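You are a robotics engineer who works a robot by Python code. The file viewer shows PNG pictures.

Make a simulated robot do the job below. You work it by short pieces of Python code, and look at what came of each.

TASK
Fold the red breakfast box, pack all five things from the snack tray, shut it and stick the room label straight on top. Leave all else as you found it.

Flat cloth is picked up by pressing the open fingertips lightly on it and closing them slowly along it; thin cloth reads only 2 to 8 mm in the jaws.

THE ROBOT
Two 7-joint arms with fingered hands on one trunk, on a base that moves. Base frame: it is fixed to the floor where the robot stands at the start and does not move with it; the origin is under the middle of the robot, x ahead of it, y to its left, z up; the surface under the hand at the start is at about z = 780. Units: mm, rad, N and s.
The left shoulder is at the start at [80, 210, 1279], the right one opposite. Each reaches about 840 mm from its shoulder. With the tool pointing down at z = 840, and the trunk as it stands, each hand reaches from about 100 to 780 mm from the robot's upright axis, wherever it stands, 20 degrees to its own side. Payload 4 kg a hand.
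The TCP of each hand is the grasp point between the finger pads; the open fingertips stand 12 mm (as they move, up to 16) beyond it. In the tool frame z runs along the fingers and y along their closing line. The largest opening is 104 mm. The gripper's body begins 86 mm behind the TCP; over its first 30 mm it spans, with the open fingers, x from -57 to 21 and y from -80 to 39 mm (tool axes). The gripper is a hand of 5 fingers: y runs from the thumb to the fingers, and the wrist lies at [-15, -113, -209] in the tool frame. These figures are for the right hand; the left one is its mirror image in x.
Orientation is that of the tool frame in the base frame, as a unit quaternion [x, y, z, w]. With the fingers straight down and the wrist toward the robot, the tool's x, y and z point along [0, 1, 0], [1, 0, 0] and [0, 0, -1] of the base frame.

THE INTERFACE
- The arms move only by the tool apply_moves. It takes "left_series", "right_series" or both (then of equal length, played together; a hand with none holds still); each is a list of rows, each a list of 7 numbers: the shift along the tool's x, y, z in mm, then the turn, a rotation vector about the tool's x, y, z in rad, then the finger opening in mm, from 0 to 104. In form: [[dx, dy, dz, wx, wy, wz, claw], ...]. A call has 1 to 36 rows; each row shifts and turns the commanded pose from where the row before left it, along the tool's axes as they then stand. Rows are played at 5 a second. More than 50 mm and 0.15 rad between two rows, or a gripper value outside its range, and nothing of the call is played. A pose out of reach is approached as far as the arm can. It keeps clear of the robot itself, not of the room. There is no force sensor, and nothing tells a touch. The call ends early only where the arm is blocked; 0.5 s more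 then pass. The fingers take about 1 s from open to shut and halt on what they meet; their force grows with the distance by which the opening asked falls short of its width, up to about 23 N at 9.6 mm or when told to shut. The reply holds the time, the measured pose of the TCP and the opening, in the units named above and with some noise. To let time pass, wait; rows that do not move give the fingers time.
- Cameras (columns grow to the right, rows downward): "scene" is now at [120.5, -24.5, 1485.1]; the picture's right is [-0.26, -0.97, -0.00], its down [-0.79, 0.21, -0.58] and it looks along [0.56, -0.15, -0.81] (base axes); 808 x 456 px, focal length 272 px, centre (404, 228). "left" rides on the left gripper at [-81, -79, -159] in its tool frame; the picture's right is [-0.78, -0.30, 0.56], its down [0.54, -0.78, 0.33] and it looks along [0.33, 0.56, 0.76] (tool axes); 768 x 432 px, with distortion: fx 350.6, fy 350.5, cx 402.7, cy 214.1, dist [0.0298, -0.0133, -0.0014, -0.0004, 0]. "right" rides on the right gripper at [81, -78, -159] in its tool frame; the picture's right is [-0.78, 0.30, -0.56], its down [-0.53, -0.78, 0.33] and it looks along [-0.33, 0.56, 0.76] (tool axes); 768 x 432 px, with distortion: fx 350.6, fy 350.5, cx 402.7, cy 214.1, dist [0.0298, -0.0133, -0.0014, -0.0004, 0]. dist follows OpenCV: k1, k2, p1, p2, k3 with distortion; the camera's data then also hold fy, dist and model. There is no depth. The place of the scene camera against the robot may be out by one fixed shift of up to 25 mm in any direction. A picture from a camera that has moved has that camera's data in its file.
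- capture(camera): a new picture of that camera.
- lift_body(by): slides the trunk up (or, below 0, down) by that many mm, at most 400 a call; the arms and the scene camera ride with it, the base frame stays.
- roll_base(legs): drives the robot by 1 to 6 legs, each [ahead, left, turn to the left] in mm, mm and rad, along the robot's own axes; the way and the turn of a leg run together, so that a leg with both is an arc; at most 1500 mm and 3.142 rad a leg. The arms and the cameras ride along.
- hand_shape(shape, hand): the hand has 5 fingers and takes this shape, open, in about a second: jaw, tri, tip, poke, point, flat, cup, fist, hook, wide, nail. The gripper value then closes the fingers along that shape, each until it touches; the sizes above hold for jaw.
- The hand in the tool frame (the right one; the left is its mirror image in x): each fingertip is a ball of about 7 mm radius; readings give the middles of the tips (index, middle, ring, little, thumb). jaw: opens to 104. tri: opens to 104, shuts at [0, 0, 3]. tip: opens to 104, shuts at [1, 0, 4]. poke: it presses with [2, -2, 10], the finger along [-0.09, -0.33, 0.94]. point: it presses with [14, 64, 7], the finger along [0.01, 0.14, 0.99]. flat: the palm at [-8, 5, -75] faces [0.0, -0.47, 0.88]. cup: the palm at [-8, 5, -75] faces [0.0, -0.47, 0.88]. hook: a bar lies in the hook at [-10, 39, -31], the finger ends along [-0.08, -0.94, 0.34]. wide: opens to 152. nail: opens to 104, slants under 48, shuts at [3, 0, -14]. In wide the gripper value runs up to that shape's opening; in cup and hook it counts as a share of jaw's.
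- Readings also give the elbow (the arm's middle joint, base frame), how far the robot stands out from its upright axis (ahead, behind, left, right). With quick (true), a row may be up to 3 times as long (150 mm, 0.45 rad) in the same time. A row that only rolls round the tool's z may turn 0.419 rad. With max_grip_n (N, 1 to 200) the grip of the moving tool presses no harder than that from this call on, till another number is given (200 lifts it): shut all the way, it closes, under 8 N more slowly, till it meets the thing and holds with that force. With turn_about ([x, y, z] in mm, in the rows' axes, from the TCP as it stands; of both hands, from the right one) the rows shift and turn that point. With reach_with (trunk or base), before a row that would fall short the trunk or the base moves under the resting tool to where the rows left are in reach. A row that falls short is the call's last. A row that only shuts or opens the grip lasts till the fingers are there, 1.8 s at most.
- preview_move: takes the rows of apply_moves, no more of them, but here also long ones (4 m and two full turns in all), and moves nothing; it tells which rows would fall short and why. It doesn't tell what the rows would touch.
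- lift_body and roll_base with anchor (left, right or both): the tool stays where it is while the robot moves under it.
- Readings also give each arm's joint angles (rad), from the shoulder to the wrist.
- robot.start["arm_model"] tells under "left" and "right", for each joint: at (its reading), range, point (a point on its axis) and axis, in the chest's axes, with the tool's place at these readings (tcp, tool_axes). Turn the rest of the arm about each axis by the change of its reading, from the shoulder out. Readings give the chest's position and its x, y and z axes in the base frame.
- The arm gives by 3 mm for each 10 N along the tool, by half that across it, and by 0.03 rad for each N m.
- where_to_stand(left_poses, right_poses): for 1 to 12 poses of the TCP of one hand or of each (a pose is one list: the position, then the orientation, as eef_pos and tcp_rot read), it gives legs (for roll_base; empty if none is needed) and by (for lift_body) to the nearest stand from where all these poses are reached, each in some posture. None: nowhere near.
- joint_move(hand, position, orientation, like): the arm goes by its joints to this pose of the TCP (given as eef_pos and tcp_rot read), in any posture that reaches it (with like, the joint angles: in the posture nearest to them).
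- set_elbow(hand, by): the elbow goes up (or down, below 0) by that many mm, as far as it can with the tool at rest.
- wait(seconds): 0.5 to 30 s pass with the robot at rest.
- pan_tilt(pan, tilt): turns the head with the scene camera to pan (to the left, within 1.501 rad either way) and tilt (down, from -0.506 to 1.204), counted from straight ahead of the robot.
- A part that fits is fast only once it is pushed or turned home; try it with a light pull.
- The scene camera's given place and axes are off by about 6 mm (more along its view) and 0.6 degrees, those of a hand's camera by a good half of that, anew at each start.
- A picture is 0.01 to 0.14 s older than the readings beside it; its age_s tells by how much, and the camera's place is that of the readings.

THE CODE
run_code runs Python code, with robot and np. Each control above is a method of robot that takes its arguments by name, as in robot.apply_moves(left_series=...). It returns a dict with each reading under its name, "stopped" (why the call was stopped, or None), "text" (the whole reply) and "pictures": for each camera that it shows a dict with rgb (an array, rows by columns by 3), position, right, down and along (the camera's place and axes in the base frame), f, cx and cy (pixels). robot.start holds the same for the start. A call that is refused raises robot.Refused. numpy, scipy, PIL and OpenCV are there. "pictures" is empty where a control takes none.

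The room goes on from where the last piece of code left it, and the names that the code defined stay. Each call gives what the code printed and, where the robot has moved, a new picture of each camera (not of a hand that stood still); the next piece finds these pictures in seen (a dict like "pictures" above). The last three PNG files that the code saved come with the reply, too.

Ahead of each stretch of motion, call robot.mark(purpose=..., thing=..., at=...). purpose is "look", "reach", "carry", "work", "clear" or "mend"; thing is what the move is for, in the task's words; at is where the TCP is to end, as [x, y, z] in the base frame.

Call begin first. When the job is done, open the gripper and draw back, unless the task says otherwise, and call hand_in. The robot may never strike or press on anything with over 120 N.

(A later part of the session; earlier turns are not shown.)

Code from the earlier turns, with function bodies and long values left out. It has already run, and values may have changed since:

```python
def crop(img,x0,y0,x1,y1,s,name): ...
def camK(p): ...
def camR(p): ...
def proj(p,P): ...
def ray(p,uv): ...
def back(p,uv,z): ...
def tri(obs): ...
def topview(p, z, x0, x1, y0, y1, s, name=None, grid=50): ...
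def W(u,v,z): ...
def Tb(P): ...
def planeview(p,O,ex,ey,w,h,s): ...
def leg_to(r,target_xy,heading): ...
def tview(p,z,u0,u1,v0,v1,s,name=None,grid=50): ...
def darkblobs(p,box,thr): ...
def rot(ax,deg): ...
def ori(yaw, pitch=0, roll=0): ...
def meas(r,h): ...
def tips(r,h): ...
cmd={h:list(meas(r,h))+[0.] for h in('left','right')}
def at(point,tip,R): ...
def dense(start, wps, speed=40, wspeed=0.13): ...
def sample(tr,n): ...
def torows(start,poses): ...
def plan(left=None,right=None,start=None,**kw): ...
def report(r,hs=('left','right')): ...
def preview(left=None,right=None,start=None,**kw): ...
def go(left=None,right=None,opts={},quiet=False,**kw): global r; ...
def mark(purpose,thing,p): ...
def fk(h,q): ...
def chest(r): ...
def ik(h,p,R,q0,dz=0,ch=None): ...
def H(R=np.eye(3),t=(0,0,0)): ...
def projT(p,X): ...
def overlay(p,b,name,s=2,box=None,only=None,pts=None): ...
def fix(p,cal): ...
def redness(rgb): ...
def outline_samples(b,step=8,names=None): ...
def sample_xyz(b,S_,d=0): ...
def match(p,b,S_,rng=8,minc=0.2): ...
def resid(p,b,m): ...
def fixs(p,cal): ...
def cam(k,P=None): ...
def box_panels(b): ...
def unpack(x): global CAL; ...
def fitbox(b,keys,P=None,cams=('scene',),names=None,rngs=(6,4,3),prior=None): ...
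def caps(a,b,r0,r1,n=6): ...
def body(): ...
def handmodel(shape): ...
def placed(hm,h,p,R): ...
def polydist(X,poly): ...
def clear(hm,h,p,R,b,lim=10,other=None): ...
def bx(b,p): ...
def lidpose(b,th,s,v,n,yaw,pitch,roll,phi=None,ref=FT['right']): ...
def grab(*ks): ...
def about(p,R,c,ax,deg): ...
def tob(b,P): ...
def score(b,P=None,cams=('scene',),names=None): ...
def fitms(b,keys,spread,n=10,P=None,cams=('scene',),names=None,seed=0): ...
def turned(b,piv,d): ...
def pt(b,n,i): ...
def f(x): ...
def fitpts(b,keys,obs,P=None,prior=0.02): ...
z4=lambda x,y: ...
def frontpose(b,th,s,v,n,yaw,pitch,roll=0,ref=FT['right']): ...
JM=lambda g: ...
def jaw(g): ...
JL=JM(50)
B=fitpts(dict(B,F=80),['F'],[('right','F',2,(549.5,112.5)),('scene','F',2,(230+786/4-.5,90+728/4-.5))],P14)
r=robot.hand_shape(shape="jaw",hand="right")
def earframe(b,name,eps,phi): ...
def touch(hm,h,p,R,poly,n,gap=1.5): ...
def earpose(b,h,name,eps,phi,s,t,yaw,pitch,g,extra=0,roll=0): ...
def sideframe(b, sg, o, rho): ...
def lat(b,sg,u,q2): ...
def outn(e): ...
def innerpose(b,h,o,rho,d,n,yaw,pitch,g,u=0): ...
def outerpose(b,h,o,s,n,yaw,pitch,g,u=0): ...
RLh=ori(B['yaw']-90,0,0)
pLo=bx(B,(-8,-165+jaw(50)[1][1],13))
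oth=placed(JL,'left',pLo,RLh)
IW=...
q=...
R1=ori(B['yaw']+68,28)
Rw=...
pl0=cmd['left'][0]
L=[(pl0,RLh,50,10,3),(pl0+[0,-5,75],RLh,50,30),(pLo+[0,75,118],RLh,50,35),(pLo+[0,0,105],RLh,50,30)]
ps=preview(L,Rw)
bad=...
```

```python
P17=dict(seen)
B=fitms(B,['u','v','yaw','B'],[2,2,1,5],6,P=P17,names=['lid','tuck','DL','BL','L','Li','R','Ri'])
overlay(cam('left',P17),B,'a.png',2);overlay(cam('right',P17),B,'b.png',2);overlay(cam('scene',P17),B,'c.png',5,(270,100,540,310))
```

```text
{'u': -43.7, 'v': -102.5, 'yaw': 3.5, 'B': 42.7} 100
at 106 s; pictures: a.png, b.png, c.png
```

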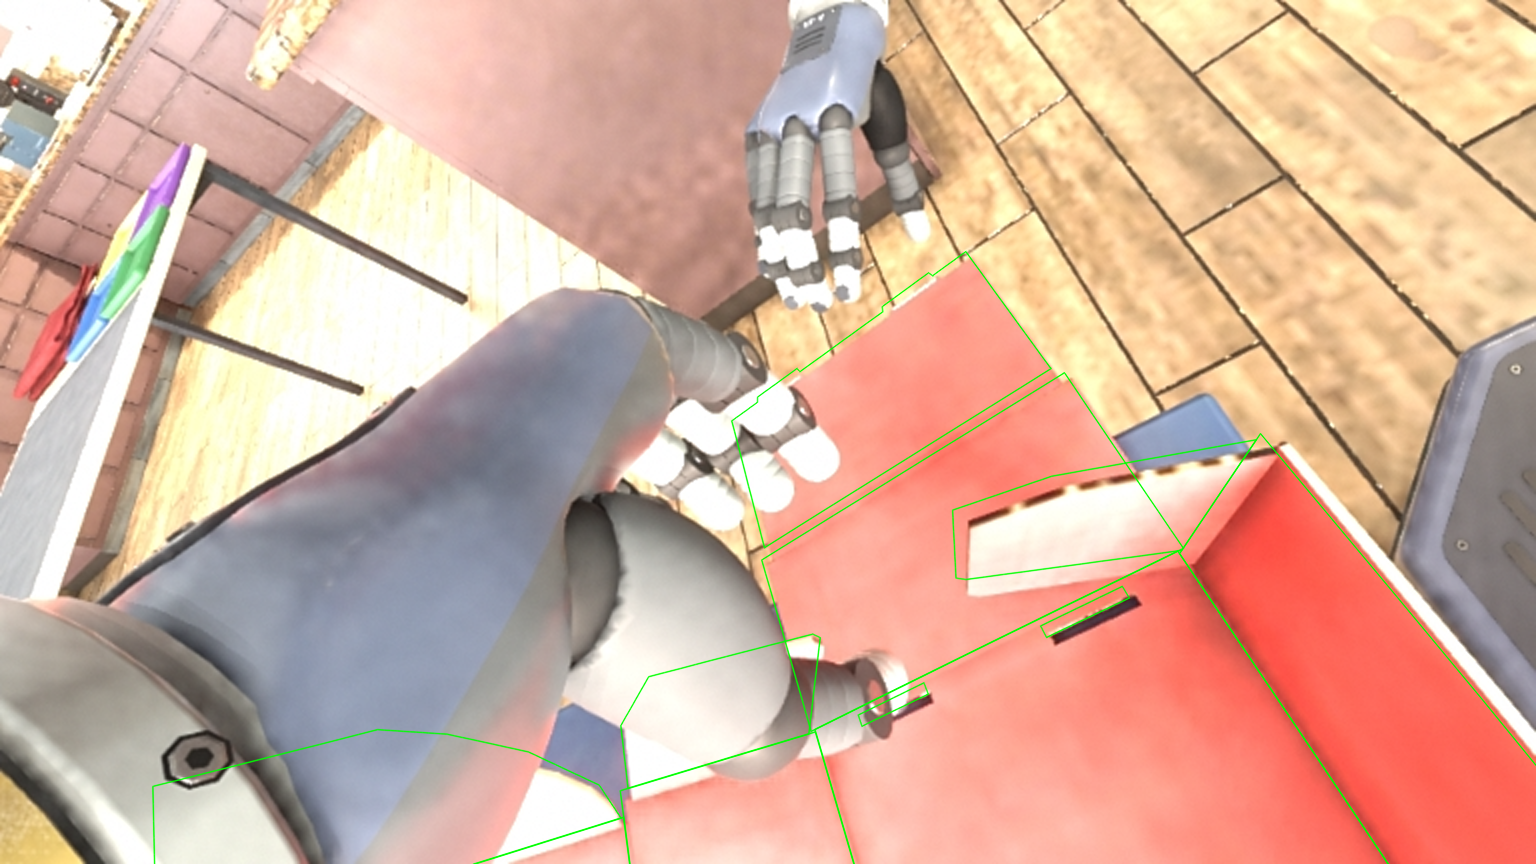

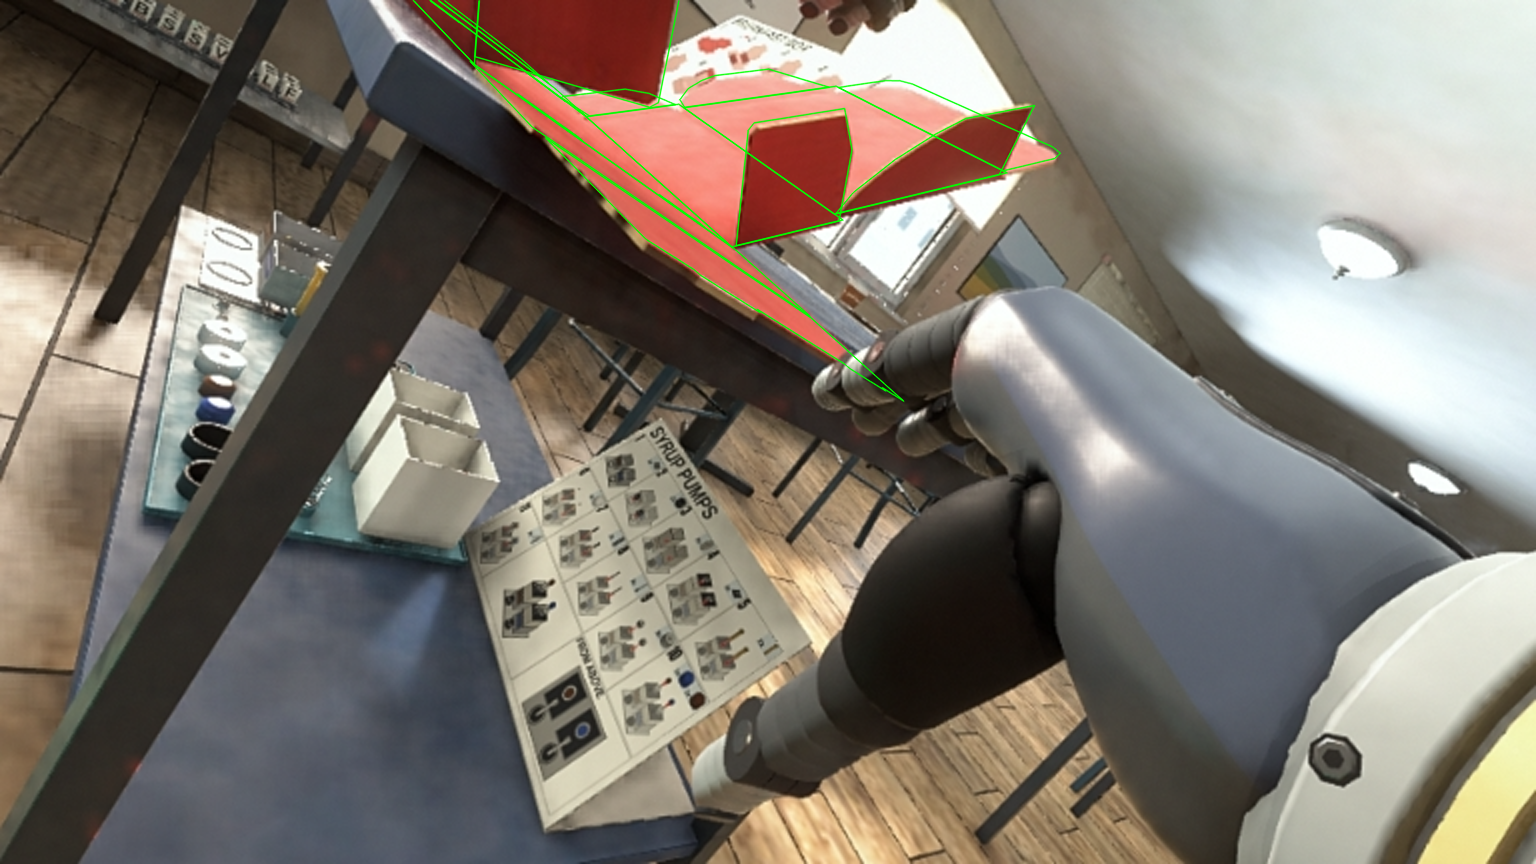

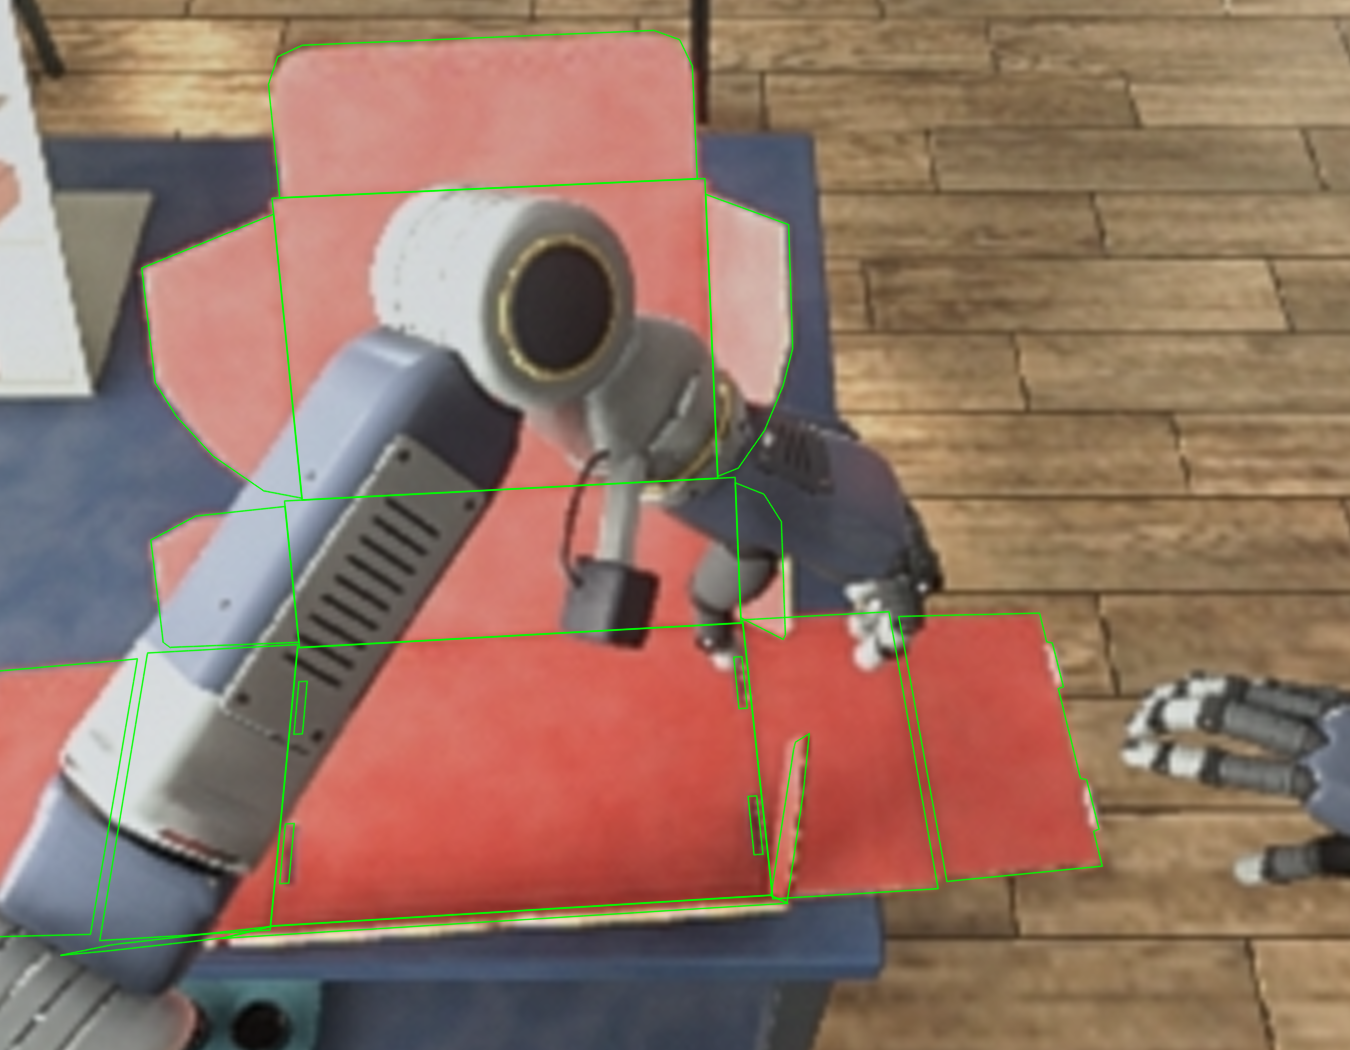

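```python
RLh=ori(B['yaw']-90,0,0);pLo=bx(B,(-2,-165+jaw(50)[1][1],0));pLo[2]=785.5
L=[(pLo+[0,0,45],RLh,50,30),(pLo+[0,0,14],RLh,50,16),(pLo,RLh,50,8)]
Rw=[(*innerpose(B,'right',0,0,100,34,58,42,104),104,20),(*innerpose(B,'right',0,0,68,40,58,42,104),104,14)]
ps=preview(L,Rw)
bad=[clear(JM(g),'right',p,R,B,1) +[c for c in clear(JL,'left',pl,Rl,B,2) if c.split('/')[1][:2] in('FR','BR','DR')] for (p,R,g),(pl,Rl,_) in zip(ps['right'],ps['left'])];print(bad)
mark("reach","red breakfast box right inner wall",Rw[-1][0]);go(L,Rw)
Rw=[(*innerpose(B,'right',0,*w,104),104,14) for w in IW[2:6]+[(92,62,10,79,34)]]
mark("work","red breakfast box right inner wall",Rw[-1][0]);go(None,Rw);report(r,['left'])
```

```text
6 every row is in reach
left fingertips at the last pose, as now bent (base frame): [[352.0, -856.0, 782.0], [369.0, -861.0, 782.0], [384.0, -867.0, 786.0], [398.0, -873.0, 798.0], [376.0, -797.0, 783.0]]
right fingertips at the last pose, as now bent (base frame): [[314.0, -959.0, 742.0], [327.0, -970.0, 743.0], [336.0, -984.0, 746.0], [334.0, -1005.0, 755.0], [253.0, -1021.0, 665.0]]
[[], [], [], [], ['index/Ri -0'], ['index/Ri -4', 'palm/BR 1']]
rows 6
t 108.5 stopped None
left tcp [ -36.3 -236.8  794.2] err [ 1.3 -1.4  8.7] roterr [ 0.  -0.1 -0. ] gap 51.1 q [0.009, 0.545, -0.613, 1.185, 0.843, -1.276, -1.023] elbow [-281.   41.  964.]
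   tips [[-40.0, -269.3, 790.2], [-22.8, -267.7, 791.0], [-6.9, -267.9, 794.3], [8.8, -269.5, 806.6], [-39.5, -203.1, 791.4]]
   tool [[-5.7, 32.2, 4.0], [11.6, 31.7, 3.2], [27.4, 32.8, -0.1], [43.0, 35.4, -12.3], [-1.2, -33.8, 2.8]]
right tcp [ -57.8 -418.4  704.6] err [ 0.5  0.4 -0.2] roterr [0.3 0.1 0. ] gap 103.1 q [0.403, 0.445, 0.759, 0.552, 0.81, -1.74, -2.286] elbow [-308. -425.  954.]
   tips [[-42.1, -377.5, 741.4], [-26.5, -382.9, 740.7], [-13.2, -392.7, 744.3], [-7.0, -413.2, 753.1], [-78.5, -455.7, 662.8]]
   tool [[5.8, 56.9, 1.9], [-10.5, 58.5, 4.2], [-26.9, 59.2, 0.0], [-42.1, 54.0, -16.7], [0.2, -59.7, 2.3]]
rows 10
t 111.0 stopped None
right tcp [ -46.9 -371.3  819.4] err [ 1.  -0.5  1.9] roterr [-0.5  0.  -0.2] gap 103.0 q [0.086, 0.483, 0.682, 1.03, 0.815, -2.005, -1.913] elbow [-293. -393.  960.]
   tips [[-45.8, -321.9, 846.4], [-29.2, -321.2, 850.4], [-13.7, -326.0, 852.1], [-0.4, -341.5, 863.2], [-53.5, -419.4, 784.5]]
   tool [[5.5, 55.9, 4.6], [-10.9, 60.5, 2.9], [-26.9, 59.2, 0.0], [-42.1, 54.0, -16.7], [0.2, -59.7, 2.3]]
t 111.0 stopped None
left tcp [ -35.9 -236.6  794.5] err [ 1.7 -1.3  9. ] roterr [-0.2 -0.3  0.2] gap 49.9 q [0.012, 0.541, -0.613, 1.189, 0.841, -1.272, -1.021] elbow [-282.   39.  963.]
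   tips [[-39.5, -269.2, 790.6], [-22.2, -268.1, 791.0], [-6.4, -267.6, 794.8], [9.2, -269.2, 807.1], [-38.2, -204.1, 790.8]]
   tool [[-5.7, 32.2, 4.0], [11.6, 32.3, 3.7], [27.4, 32.8, -0.1], [43.0, 35.4, -12.3], [-0.2, -32.6, 3.6]]
at 111 s; pictures: scene, right, left
```

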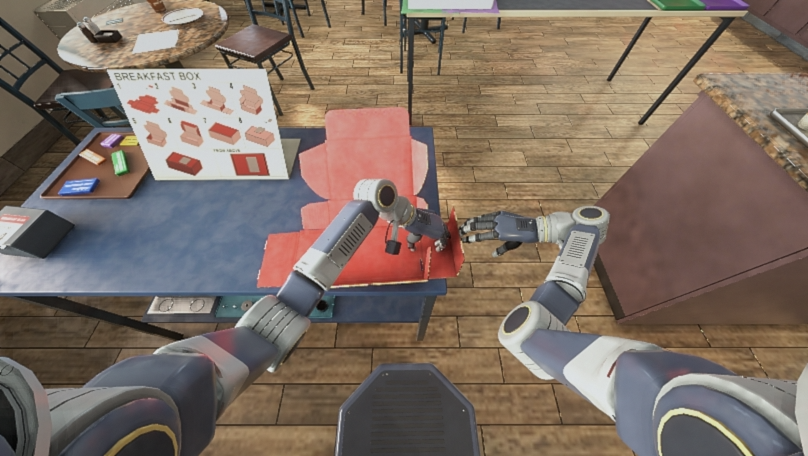

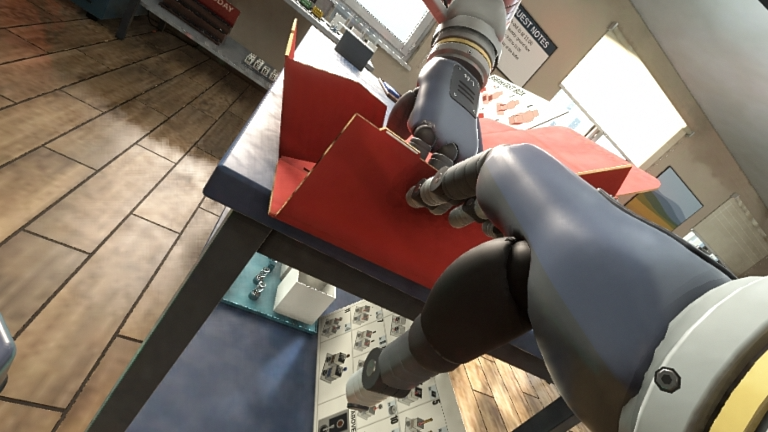

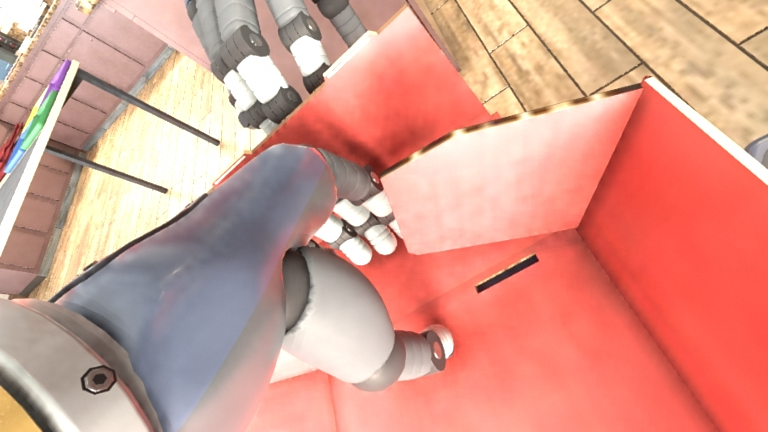

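```python
pl0=cmd['left'][0];pLb=bx(B,(0,15,0));pLb[2]=786.5
L=[(pl0,RLh,50,10,2.5),(pl0+[0,2,45],RLh,50,25),(pl0+[0,14,116],RLh,50,35),(pLb+[0,-45,108],RLh,50,40),(pLb+[0,0,40],RLh,50,35),(pLb+[0,0,12],RLh,50,16),(pLb,RLh,50,8)]
pa,Ra=innerpose(B,'right',0,45,62,12,74,38,104)
Rw=[(*innerpose(B,'right',0,70,62,11,77,36,104),104,22,1.2),(pa,Ra,104,22,1.4),(pa,Ra,104,22,12.3)]
ps=preview(L,Rw)
print([[c for c in clear(JL,'left',pl,Rl,B,2) if c.split('/')[1][:2] in('FR','BR','DR')] for (pl,Rl,_) in ps['left']])
mark("reach","red breakfast box base",L[-1][0]);go(L,Rw)
```

```text
15 every row is in reach
left fingertips at the last pose, as now bent (base frame): [[396.0, -715.0, 783.0], [412.0, -720.0, 783.0], [427.0, -725.0, 787.0], [442.0, -731.0, 799.0], [420.0, -654.0, 783.0]]
right fingertips at the last pose, as now bent (base frame): [[317.0, -948.0, 818.0], [332.0, -954.0, 822.0], [345.0, -966.0, 823.0], [349.0, -985.0, 833.0], [272.0, -1028.0, 749.0]]
[['palm/BR 1'], ['palm/BR 1'], [], [], [], [], [], [], [], [], [], [], [], [], []]
rows 15
t 114.5 stopped None
left tcp [-43.4 -88.8 795.6] err [ 1.2 -1.2  9.1] roterr [-0.3 -0.2 -0. ] gap 51.0 q [0.391, 0.415, -0.557, 1.335, 0.85, -1.538, -1.335] elbow [-329.   76.  949.]
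   tips [[-47.1, -121.3, 791.8], [-30.3, -120.6, 793.6], [-14.0, -119.8, 796.0], [1.6, -121.4, 808.2], [-45.4, -54.4, 792.8]]
   tool [[-5.7, 32.2, 4.0], [11.1, 32.6, 2.2], [27.4, 32.8, -0.1], [43.0, 35.4, -12.3], [0.0, -34.4, 2.6]]
right tcp [ -48.6 -412.8  787.5] err [ 0.3 -0.2  2.1] roterr [-0.2  0.2  0.2] gap 104.0 q [0.283, 0.531, 0.684, 0.792, 0.759, -1.983, -2.077] elbow [-282. -421.  962.]
   tips [[-44.4, -363.6, 821.2], [-27.0, -367.2, 821.1], [-12.3, -372.8, 823.7], [-0.6, -390.3, 834.9], [-58.6, -457.5, 749.1]]
   tool [[6.5, 59.3, 3.3], [-11.3, 59.5, 3.5], [-26.9, 59.2, 0.0], [-42.0, 54.5, -17.8], [0.2, -59.7, 2.3]]
at 115 s; pictures: scene, right, left
```

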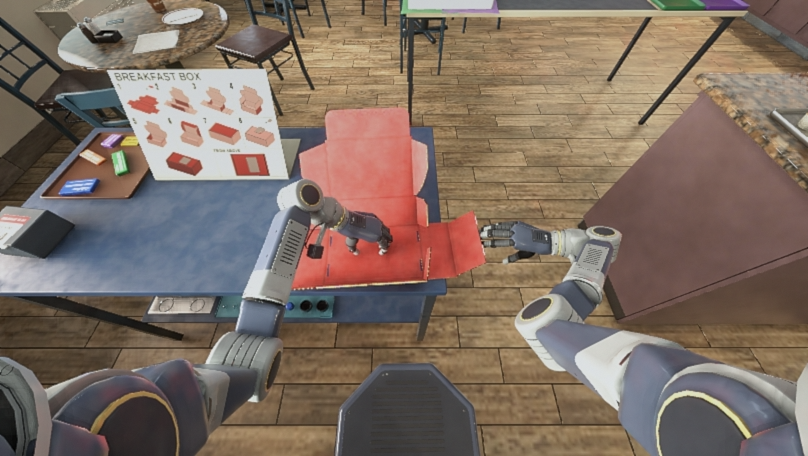

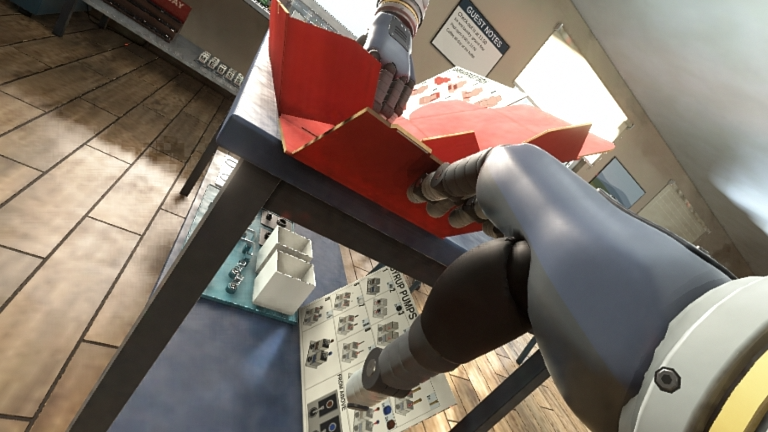

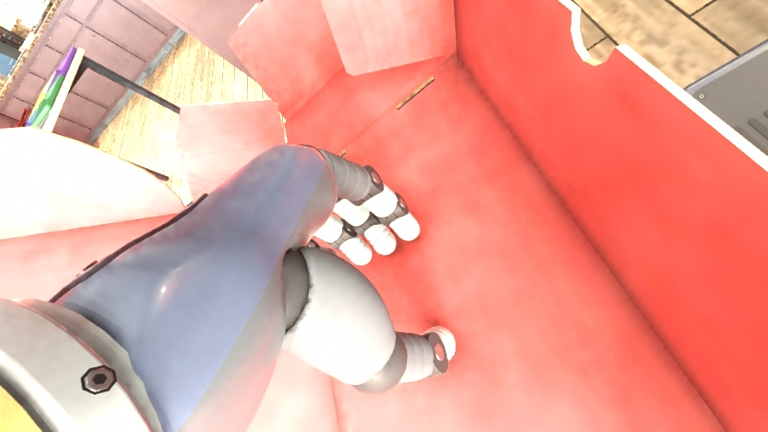

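```python
IW2=[(70,62,10,77,36),(98,61,10,80,31),(122,58,10,82,24),(142,56,10,84,18),(158,54,10,85,12)]
Rw=[(*innerpose(B,'right',0,*w,104),104,16) for w in IW2]
mark("work","red breakfast box right inner wall",Rw[-1][0]);go(None,Rw);
```

```text
rows 7
t 116.4 stopped None
right tcp [ -46.1 -324.7  810. ] err [ 0.2 -1.4  2.6] roterr [ 0.2 -0.2  0.1] gap 103.1 q [-0.124, 0.429, 0.508, 1.264, 0.641, -1.866, -1.737] elbow [-315. -371.  949.]
   tips [[-50.9, -267.5, 819.9], [-34.1, -267.5, 818.2], [-17.8, -267.5, 822.6], [-3.0, -276.3, 839.0], [-47.8, -382.5, 795.2]]
   tool [[6.2, 57.9, 2.4], [-10.6, 57.9, 4.1], [-26.9, 59.2, 0.0], [-42.0, 54.5, -17.8], [0.2, -59.7, 2.3]]
at 116 s; pictures: scene, right
```

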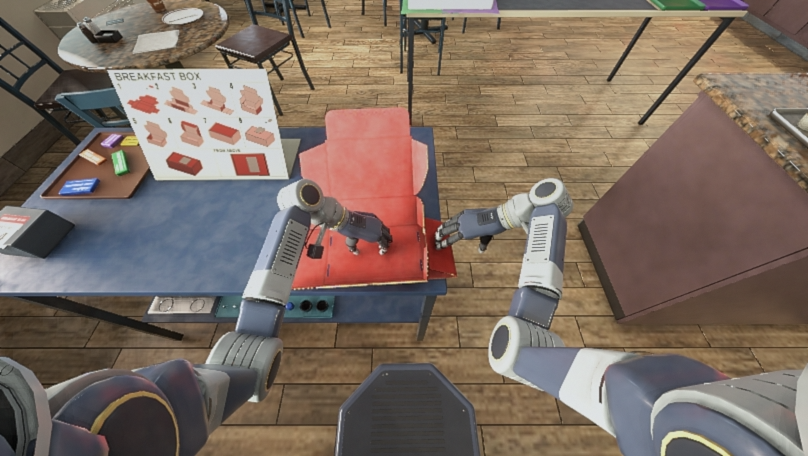

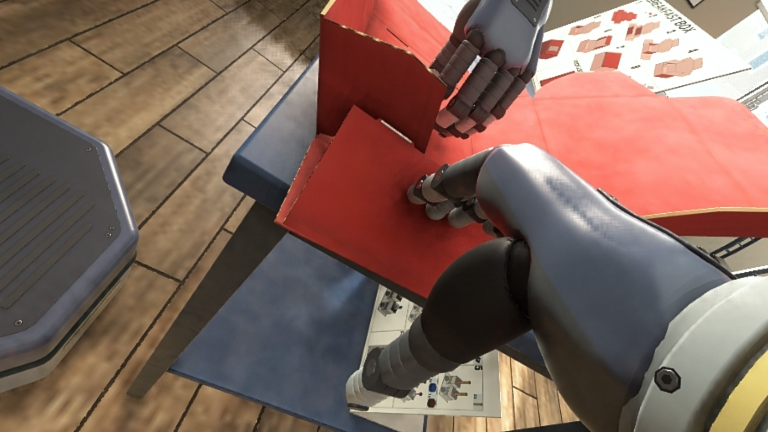

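```python
P18=grab('left')
B['Ri']=158
overlay(cam('right',P18),B,'a.png',5,(250,80,520,330),only=['R','Ri','FR','BR']);overlay(cam('left',P18),B,'b.png',3,(130,0,520,220),only=['R','Ri','FR','BR'])
oth=placed(JL,'left',*meas(r,'left'))
OW=[(0,112,15,60,42),(0,72,30,60,42),(12,70,17,62,42),(28,68,12,66,42),(48,66,10,72,40),(72,66,10,78,36)]
q=np.array(r['right_joint angles'])
for w in OW:
    p,R=outerpose(B,'right',*w,104)
    for _ in range(3): q,e,pts=ik('right',p,R,q)
    bb=dict(B,R=w[0],Ri=80)
    print(w[:3],tob(B,p).round(),q.round(2),round(e,1),clear(JM(104),'right',p,R,bb,8,oth),[c for c in clear(JL,'left',*meas(r,'left'),bb,20) if 'Ri' in c])
```

```text
(0, 112, 15) [ -33. -272.  -52.] [ 0.14  0.33  0.81  0.8   0.97 -1.74 -2.15] 0.0 [] []
(0, 72, 30) [ -33. -232.  -67.] [-0.01  0.27  0.81  0.81  1.08 -1.63 -2.15] 0.0 ['index/R -7', 'index/Ri -9', 'index/TABLE -0'] []
(12, 70, 17) [ -32. -233.  -39.] [-0.04  0.26  0.8   0.93  1.1  -1.68 -2.06] 0.0 ['index/R -7', 'index/Ri -8', 'index/TABLE 0'] []
(28, 68, 12) [ -29. -229.  -15.] [-0.04  0.29  0.78  0.98  1.07 -1.75 -2.  ] 0.0 ['index/R -8', 'index/Ri -6'] []
(48, 66, 10) [ -25. -218.    7.] [-0.05  0.33  0.73  1.03  1.02 -1.81 -1.93] 0.0 ['index/R -5', 'index/Ri -3'] []
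(72, 66, 10) [ -21. -201.   28.] [-0.1   0.37  0.68  1.1   0.97 -1.85 -1.85] 0.0 ['index/FR 5', 'index/R -1', 'index/Ri 6'] []
at 116 s; pictures: a.png, b.png
```

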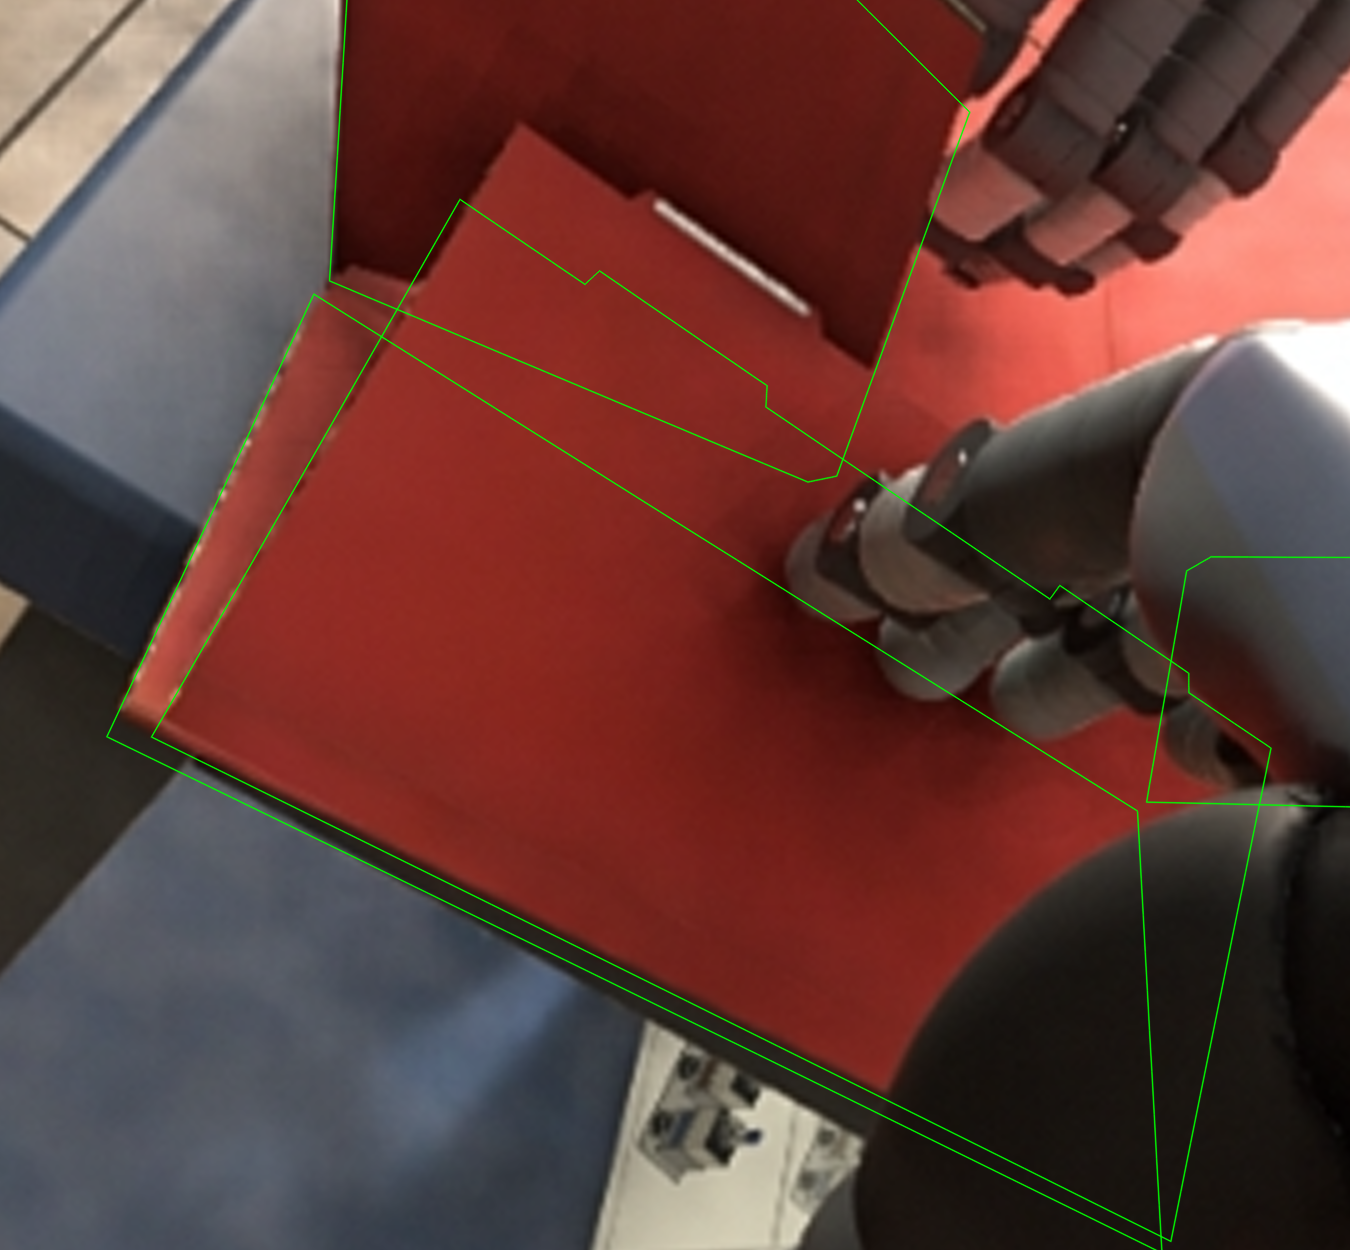

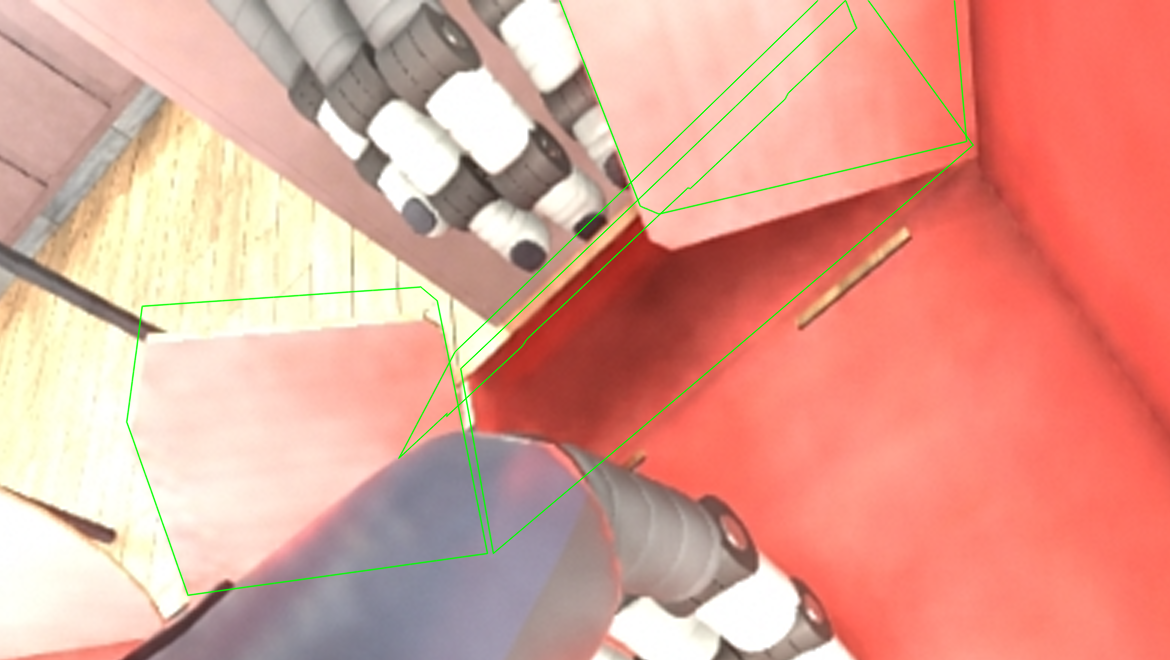

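```python
OW=[(0,114,12,70,42),(0,76,36,70,42),(12,73,19,70,42),(28,69,13,72,42),(48,66,11,74,40),(72,66,10,78,36)]
Rw=[(*innerpose(B,'right',0,*w,104),104,25) for w in [(125,57,10,82,24),(95,56,11,78,32),(62,48,14,74,39)]]+[(*outerpose(B,'right',*w,104),104,20) for w in OW[:2]]
ps=preview(None,Rw);print([clear(JM(g),'right',p,R,dict(B,Ri=72),2) for (p,R,g) in ps['right']])
mark("reach","red breakfast box right outer wall",Rw[-1][0]);go(None,Rw)
```

```text
10 every row is in reach
right fingertips at the last pose, as now bent (base frame): [[335.0, -884.0, 747.0], [349.0, -893.0, 746.0], [362.0, -905.0, 750.0], [364.0, -926.0, 760.0], [288.0, -958.0, 669.0]]
[[], [], ['little/Ri -7'], ['index/Ri -1'], [], [], [], [], [], ['index/R 1', 'index/Ri -1']]
rows 10
t 118.9 stopped None
right tcp [ -55.5 -344.   710.3] err [-0.3  0.4  1.5] roterr [-0.1  0.1 -0. ] gap 102.8 q [0.215, 0.447, 0.689, 0.559, 0.855, -1.731, -2.262] elbow [-308. -404.  950.]
   tips [[-48.7, -299.4, 747.2], [-32.3, -302.0, 746.8], [-17.1, -309.5, 749.8], [-7.0, -328.5, 759.9], [-68.0, -385.1, 668.7]]
   tool [[6.2, 57.9, 2.4], [-10.2, 59.3, 4.2], [-26.9, 59.2, 0.0], [-42.0, 54.5, -17.8], [0.2, -59.7, 2.3]]
at 119 s; pictures: scene, right
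```

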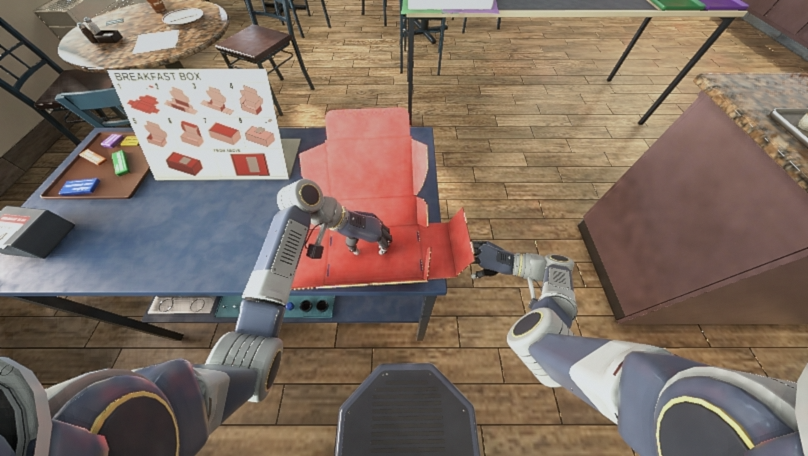

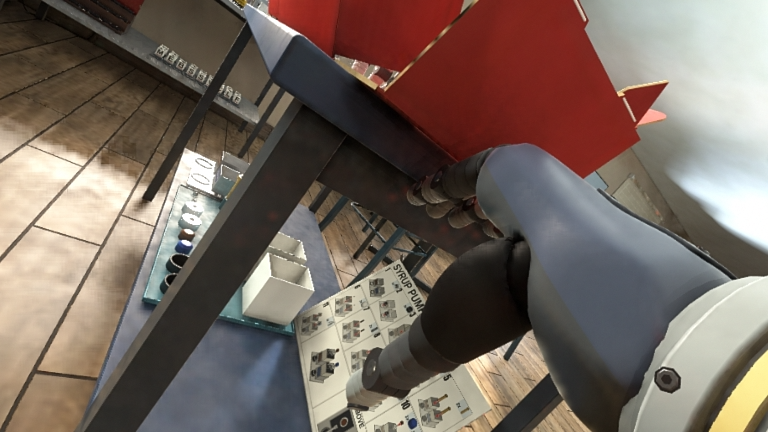

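```python
Rw=[(*outerpose(B,'right',*w,104),104,14) for w in OW[2:]]
mark("work","red breakfast box right outer wall",Rw[-1][0]);go(None,Rw);report(r,['left'])
```

```text
rows 9
t 121.2 stopped None
right tcp [ -51.8 -304.7  810.5] err [0.8 0.1 1. ] roterr [ 0.   0.  -0.1] gap 102.7 q [-0.096, 0.356, 0.658, 1.124, 0.993, -1.843, -1.831] elbow [-331. -373.  945.]
   tips [[-51.0, -257.5, 840.2], [-33.3, -255.5, 842.3], [-18.0, -261.4, 845.3], [-5.2, -277.1, 857.3], [-59.0, -351.1, 773.5]]
   tool [[6.3, 55.3, 3.5], [-10.9, 60.3, 4.6], [-26.9, 59.2, 0.0], [-41.9, 55.2, -17.7], [0.2, -59.7, 2.3]]
t 121.2 stopped None
left tcp [-43.4 -88.  794.4] err [ 1.2 -0.5  7.9] roterr [ 0.3 -0.3  0.1] gap 50.2 q [0.391, 0.414, -0.559, 1.344, 0.841, -1.538, -1.325] elbow [-330.   75.  945.]
   tips [[-47.1, -120.5, 790.2], [-30.2, -119.0, 790.2], [-14.0, -119.1, 794.5], [1.6, -120.8, 806.8], [-45.5, -55.2, 791.9]]
   tool [[-5.7, 32.2, 4.0], [11.3, 31.7, 4.1], [27.4, 32.8, -0.1], [43.0, 35.4, -12.3], [0.0, -32.9, 2.7]]
at 121 s; pictures: scene, right
```

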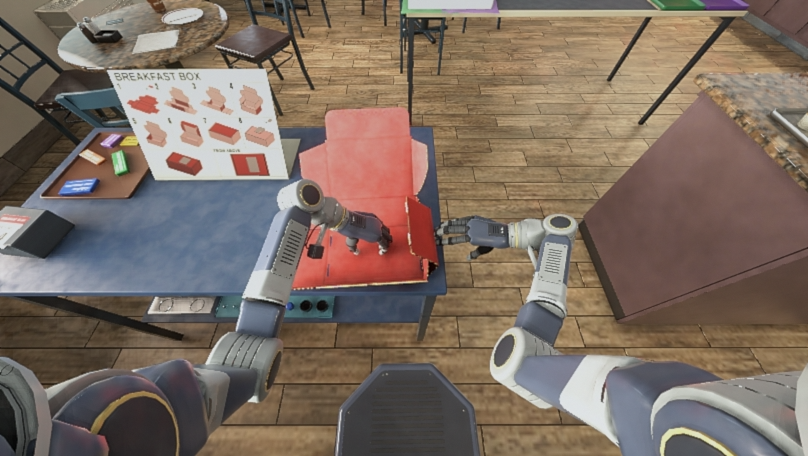

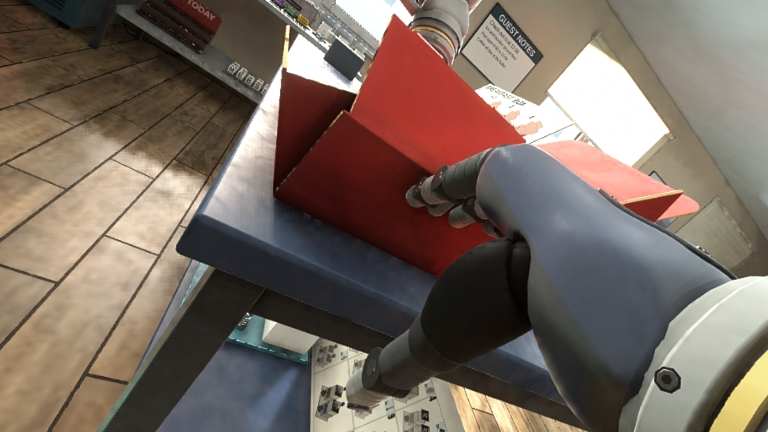

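```python
import inspect
B['Ri']=75; B['R']=72
print(B)
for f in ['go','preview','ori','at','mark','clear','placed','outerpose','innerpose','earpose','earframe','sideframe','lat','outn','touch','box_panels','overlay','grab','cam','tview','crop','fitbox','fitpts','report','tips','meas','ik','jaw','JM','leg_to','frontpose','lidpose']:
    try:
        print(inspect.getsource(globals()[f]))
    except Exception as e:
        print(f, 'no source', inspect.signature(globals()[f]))
```

```text
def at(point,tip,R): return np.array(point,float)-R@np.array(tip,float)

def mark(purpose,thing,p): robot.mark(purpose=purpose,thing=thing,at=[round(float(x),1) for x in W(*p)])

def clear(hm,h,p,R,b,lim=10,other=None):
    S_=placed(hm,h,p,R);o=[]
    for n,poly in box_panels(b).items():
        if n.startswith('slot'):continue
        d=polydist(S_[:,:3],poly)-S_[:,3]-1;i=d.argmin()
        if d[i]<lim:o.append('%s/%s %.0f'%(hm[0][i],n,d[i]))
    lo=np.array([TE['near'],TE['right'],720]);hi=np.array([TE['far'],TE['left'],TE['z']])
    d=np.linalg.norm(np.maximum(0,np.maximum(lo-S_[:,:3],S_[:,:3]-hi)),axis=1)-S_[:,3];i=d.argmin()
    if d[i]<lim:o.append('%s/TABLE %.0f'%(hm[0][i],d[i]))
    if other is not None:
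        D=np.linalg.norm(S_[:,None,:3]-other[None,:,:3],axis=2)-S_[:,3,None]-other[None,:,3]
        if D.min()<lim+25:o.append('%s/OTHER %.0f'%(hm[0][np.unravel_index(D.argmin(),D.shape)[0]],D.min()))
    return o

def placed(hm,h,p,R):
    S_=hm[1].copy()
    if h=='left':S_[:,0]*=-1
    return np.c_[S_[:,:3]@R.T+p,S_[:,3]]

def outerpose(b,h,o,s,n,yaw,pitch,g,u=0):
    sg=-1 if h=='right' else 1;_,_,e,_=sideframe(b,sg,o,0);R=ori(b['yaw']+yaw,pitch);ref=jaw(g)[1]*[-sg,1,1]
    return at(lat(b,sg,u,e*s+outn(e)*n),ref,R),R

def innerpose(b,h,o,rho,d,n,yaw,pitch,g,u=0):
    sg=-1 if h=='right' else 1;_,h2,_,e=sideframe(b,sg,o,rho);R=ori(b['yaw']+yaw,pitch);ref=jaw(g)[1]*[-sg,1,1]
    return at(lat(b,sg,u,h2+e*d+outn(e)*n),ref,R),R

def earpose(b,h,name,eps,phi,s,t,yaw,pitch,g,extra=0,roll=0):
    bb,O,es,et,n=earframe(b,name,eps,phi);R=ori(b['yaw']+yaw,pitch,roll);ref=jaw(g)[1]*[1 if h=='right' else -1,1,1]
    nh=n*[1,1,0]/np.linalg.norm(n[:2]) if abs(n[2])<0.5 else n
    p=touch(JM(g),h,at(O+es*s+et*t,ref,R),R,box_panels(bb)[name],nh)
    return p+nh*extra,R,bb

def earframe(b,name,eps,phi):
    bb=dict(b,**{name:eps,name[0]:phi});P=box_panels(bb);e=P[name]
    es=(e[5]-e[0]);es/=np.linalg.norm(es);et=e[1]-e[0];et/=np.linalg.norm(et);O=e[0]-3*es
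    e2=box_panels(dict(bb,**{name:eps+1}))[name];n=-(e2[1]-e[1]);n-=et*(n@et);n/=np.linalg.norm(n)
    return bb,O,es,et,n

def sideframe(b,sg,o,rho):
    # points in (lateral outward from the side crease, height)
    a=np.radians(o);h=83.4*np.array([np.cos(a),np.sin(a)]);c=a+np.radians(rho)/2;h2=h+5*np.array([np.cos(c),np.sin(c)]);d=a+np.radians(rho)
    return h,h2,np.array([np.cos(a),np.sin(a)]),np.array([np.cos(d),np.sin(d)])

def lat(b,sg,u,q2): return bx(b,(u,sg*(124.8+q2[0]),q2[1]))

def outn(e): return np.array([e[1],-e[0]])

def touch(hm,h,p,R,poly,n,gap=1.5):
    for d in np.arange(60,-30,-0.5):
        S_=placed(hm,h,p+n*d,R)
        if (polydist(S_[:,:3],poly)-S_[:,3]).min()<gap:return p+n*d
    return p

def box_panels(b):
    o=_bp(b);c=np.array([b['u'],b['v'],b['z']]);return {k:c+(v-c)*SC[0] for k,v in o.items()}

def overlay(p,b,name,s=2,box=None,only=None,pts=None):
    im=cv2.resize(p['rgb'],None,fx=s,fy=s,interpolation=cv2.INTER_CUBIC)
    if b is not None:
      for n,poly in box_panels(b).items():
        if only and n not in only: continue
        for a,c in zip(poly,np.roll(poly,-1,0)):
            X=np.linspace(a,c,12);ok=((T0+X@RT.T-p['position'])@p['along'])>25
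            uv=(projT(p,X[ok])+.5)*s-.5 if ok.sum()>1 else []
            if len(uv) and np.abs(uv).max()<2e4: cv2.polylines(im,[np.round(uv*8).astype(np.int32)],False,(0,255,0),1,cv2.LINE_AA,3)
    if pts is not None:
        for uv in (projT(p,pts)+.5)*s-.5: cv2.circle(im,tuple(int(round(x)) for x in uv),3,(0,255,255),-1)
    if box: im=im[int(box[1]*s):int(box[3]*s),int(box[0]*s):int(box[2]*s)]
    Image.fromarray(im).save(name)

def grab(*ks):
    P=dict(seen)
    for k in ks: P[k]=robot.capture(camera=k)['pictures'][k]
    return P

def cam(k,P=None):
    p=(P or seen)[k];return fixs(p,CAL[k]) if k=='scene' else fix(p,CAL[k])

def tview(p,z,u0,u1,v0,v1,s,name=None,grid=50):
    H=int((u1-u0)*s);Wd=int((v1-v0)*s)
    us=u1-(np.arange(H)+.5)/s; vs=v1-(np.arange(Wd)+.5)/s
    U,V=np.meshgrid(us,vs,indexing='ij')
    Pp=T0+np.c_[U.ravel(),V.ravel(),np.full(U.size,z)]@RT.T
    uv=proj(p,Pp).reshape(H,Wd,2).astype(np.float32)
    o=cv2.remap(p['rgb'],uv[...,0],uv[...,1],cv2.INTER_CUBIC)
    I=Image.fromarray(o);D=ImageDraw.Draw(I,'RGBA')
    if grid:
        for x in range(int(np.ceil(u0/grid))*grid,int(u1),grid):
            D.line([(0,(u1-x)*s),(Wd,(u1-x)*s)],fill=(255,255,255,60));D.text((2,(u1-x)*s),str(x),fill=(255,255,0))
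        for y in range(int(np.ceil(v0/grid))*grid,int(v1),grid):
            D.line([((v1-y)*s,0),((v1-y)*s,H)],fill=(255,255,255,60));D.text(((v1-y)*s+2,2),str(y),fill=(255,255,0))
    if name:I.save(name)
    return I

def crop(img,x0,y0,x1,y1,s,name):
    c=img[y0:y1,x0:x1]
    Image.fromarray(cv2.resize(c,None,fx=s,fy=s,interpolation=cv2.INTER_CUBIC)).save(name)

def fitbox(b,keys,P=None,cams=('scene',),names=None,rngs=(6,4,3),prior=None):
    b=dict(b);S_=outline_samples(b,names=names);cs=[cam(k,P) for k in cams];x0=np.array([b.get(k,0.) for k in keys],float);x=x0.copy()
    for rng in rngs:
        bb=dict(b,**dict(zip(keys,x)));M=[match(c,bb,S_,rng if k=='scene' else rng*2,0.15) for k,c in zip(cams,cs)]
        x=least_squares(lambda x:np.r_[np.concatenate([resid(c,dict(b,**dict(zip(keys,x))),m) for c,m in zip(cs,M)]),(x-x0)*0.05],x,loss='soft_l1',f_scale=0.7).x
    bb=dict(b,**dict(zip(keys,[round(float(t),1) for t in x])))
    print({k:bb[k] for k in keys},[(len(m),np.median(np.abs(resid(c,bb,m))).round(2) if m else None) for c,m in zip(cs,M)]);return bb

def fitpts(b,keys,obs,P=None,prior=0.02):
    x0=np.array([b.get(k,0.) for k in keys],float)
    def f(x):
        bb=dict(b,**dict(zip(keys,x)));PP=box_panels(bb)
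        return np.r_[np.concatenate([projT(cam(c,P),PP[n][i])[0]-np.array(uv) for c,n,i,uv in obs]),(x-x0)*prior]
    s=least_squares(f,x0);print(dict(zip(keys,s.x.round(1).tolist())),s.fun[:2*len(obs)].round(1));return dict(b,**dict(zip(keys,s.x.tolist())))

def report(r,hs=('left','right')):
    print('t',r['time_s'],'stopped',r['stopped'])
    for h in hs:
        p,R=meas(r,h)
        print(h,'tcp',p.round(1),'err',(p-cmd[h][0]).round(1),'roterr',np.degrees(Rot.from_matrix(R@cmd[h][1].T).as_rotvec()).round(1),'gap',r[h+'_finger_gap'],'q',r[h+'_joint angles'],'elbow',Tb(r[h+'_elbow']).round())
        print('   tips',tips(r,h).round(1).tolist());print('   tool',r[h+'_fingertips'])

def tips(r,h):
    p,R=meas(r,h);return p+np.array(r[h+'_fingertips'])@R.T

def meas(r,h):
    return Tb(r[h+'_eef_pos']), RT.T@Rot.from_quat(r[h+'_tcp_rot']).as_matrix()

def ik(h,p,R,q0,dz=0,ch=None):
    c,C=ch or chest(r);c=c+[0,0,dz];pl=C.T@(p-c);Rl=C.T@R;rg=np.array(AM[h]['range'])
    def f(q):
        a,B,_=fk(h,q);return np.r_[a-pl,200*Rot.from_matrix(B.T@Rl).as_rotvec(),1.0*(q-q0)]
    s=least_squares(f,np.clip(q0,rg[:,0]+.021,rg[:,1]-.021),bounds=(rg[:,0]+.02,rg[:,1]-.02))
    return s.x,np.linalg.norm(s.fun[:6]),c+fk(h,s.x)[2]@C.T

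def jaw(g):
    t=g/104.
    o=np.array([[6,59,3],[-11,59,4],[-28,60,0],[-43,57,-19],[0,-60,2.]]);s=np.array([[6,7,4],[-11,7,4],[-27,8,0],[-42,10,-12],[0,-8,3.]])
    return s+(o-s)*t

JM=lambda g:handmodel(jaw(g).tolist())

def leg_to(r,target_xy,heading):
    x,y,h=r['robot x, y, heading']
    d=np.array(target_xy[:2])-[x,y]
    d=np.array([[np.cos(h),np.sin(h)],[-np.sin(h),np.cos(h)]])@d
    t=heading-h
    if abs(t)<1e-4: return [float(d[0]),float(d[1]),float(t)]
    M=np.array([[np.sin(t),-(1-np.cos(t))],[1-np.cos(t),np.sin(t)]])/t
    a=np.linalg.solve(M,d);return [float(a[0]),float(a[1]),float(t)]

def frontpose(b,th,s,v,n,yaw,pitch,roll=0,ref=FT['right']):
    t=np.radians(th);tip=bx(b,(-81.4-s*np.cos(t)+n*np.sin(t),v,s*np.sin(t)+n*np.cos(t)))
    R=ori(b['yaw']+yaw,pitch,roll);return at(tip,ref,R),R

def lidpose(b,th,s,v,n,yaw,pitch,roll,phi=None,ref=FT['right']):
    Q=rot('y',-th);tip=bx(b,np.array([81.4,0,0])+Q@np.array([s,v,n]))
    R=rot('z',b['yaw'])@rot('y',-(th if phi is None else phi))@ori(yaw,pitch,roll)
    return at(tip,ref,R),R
at 121 s; pictures: none, as the robot has not moved
```

```python
P=grab('scene','left','right')
overlay(cam('scene',P),B,'s.png',2)
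overlay(cam('left',P),B,'l.png',1.5)
overlay(cam('right',P),B,'r.png',1.5)
report(r)
```

```text
t 121.2 stopped None
left tcp [-43.4 -88.  794.4] err [ 1.2 -0.5  7.9] roterr [ 0.3 -0.3  0.1] gap 50.2 q [0.391, 0.414, -0.559, 1.344, 0.841, -1.538, -1.325] elbow [-330.   75.  945.]
   tips [[-47.1, -120.5, 790.2], [-30.2, -119.0, 790.2], [-14.0, -119.1, 794.5], [1.6, -120.8, 806.8], [-45.5, -55.2, 791.9]]
   tool [[-5.7, 32.2, 4.0], [11.3, 31.7, 4.1], [27.4, 32.8, -0.1], [43.0, 35.4, -12.3], [0.0, -32.9, 2.7]]
right tcp [ -51.8 -304.7  810.5] err [0.8 0.1 1. ] roterr [ 0.   0.  -0.1] gap 102.7 q [-0.096, 0.356, 0.658, 1.124, 0.993, -1.843, -1.831] elbow [-331. -373.  945.]
   tips [[-51.0, -257.5, 840.2], [-33.3, -255.5, 842.3], [-18.0, -261.4, 845.3], [-5.2, -277.1, 857.3], [-59.0, -351.1, 773.5]]
   tool [[6.3, 55.3, 3.5], [-10.9, 60.3, 4.6], [-26.9, 59.2, 0.0], [-41.9, 55.2, -17.7], [0.2, -59.7, 2.3]]
at 121 s; pictures: s.png, l.png, r.png
```

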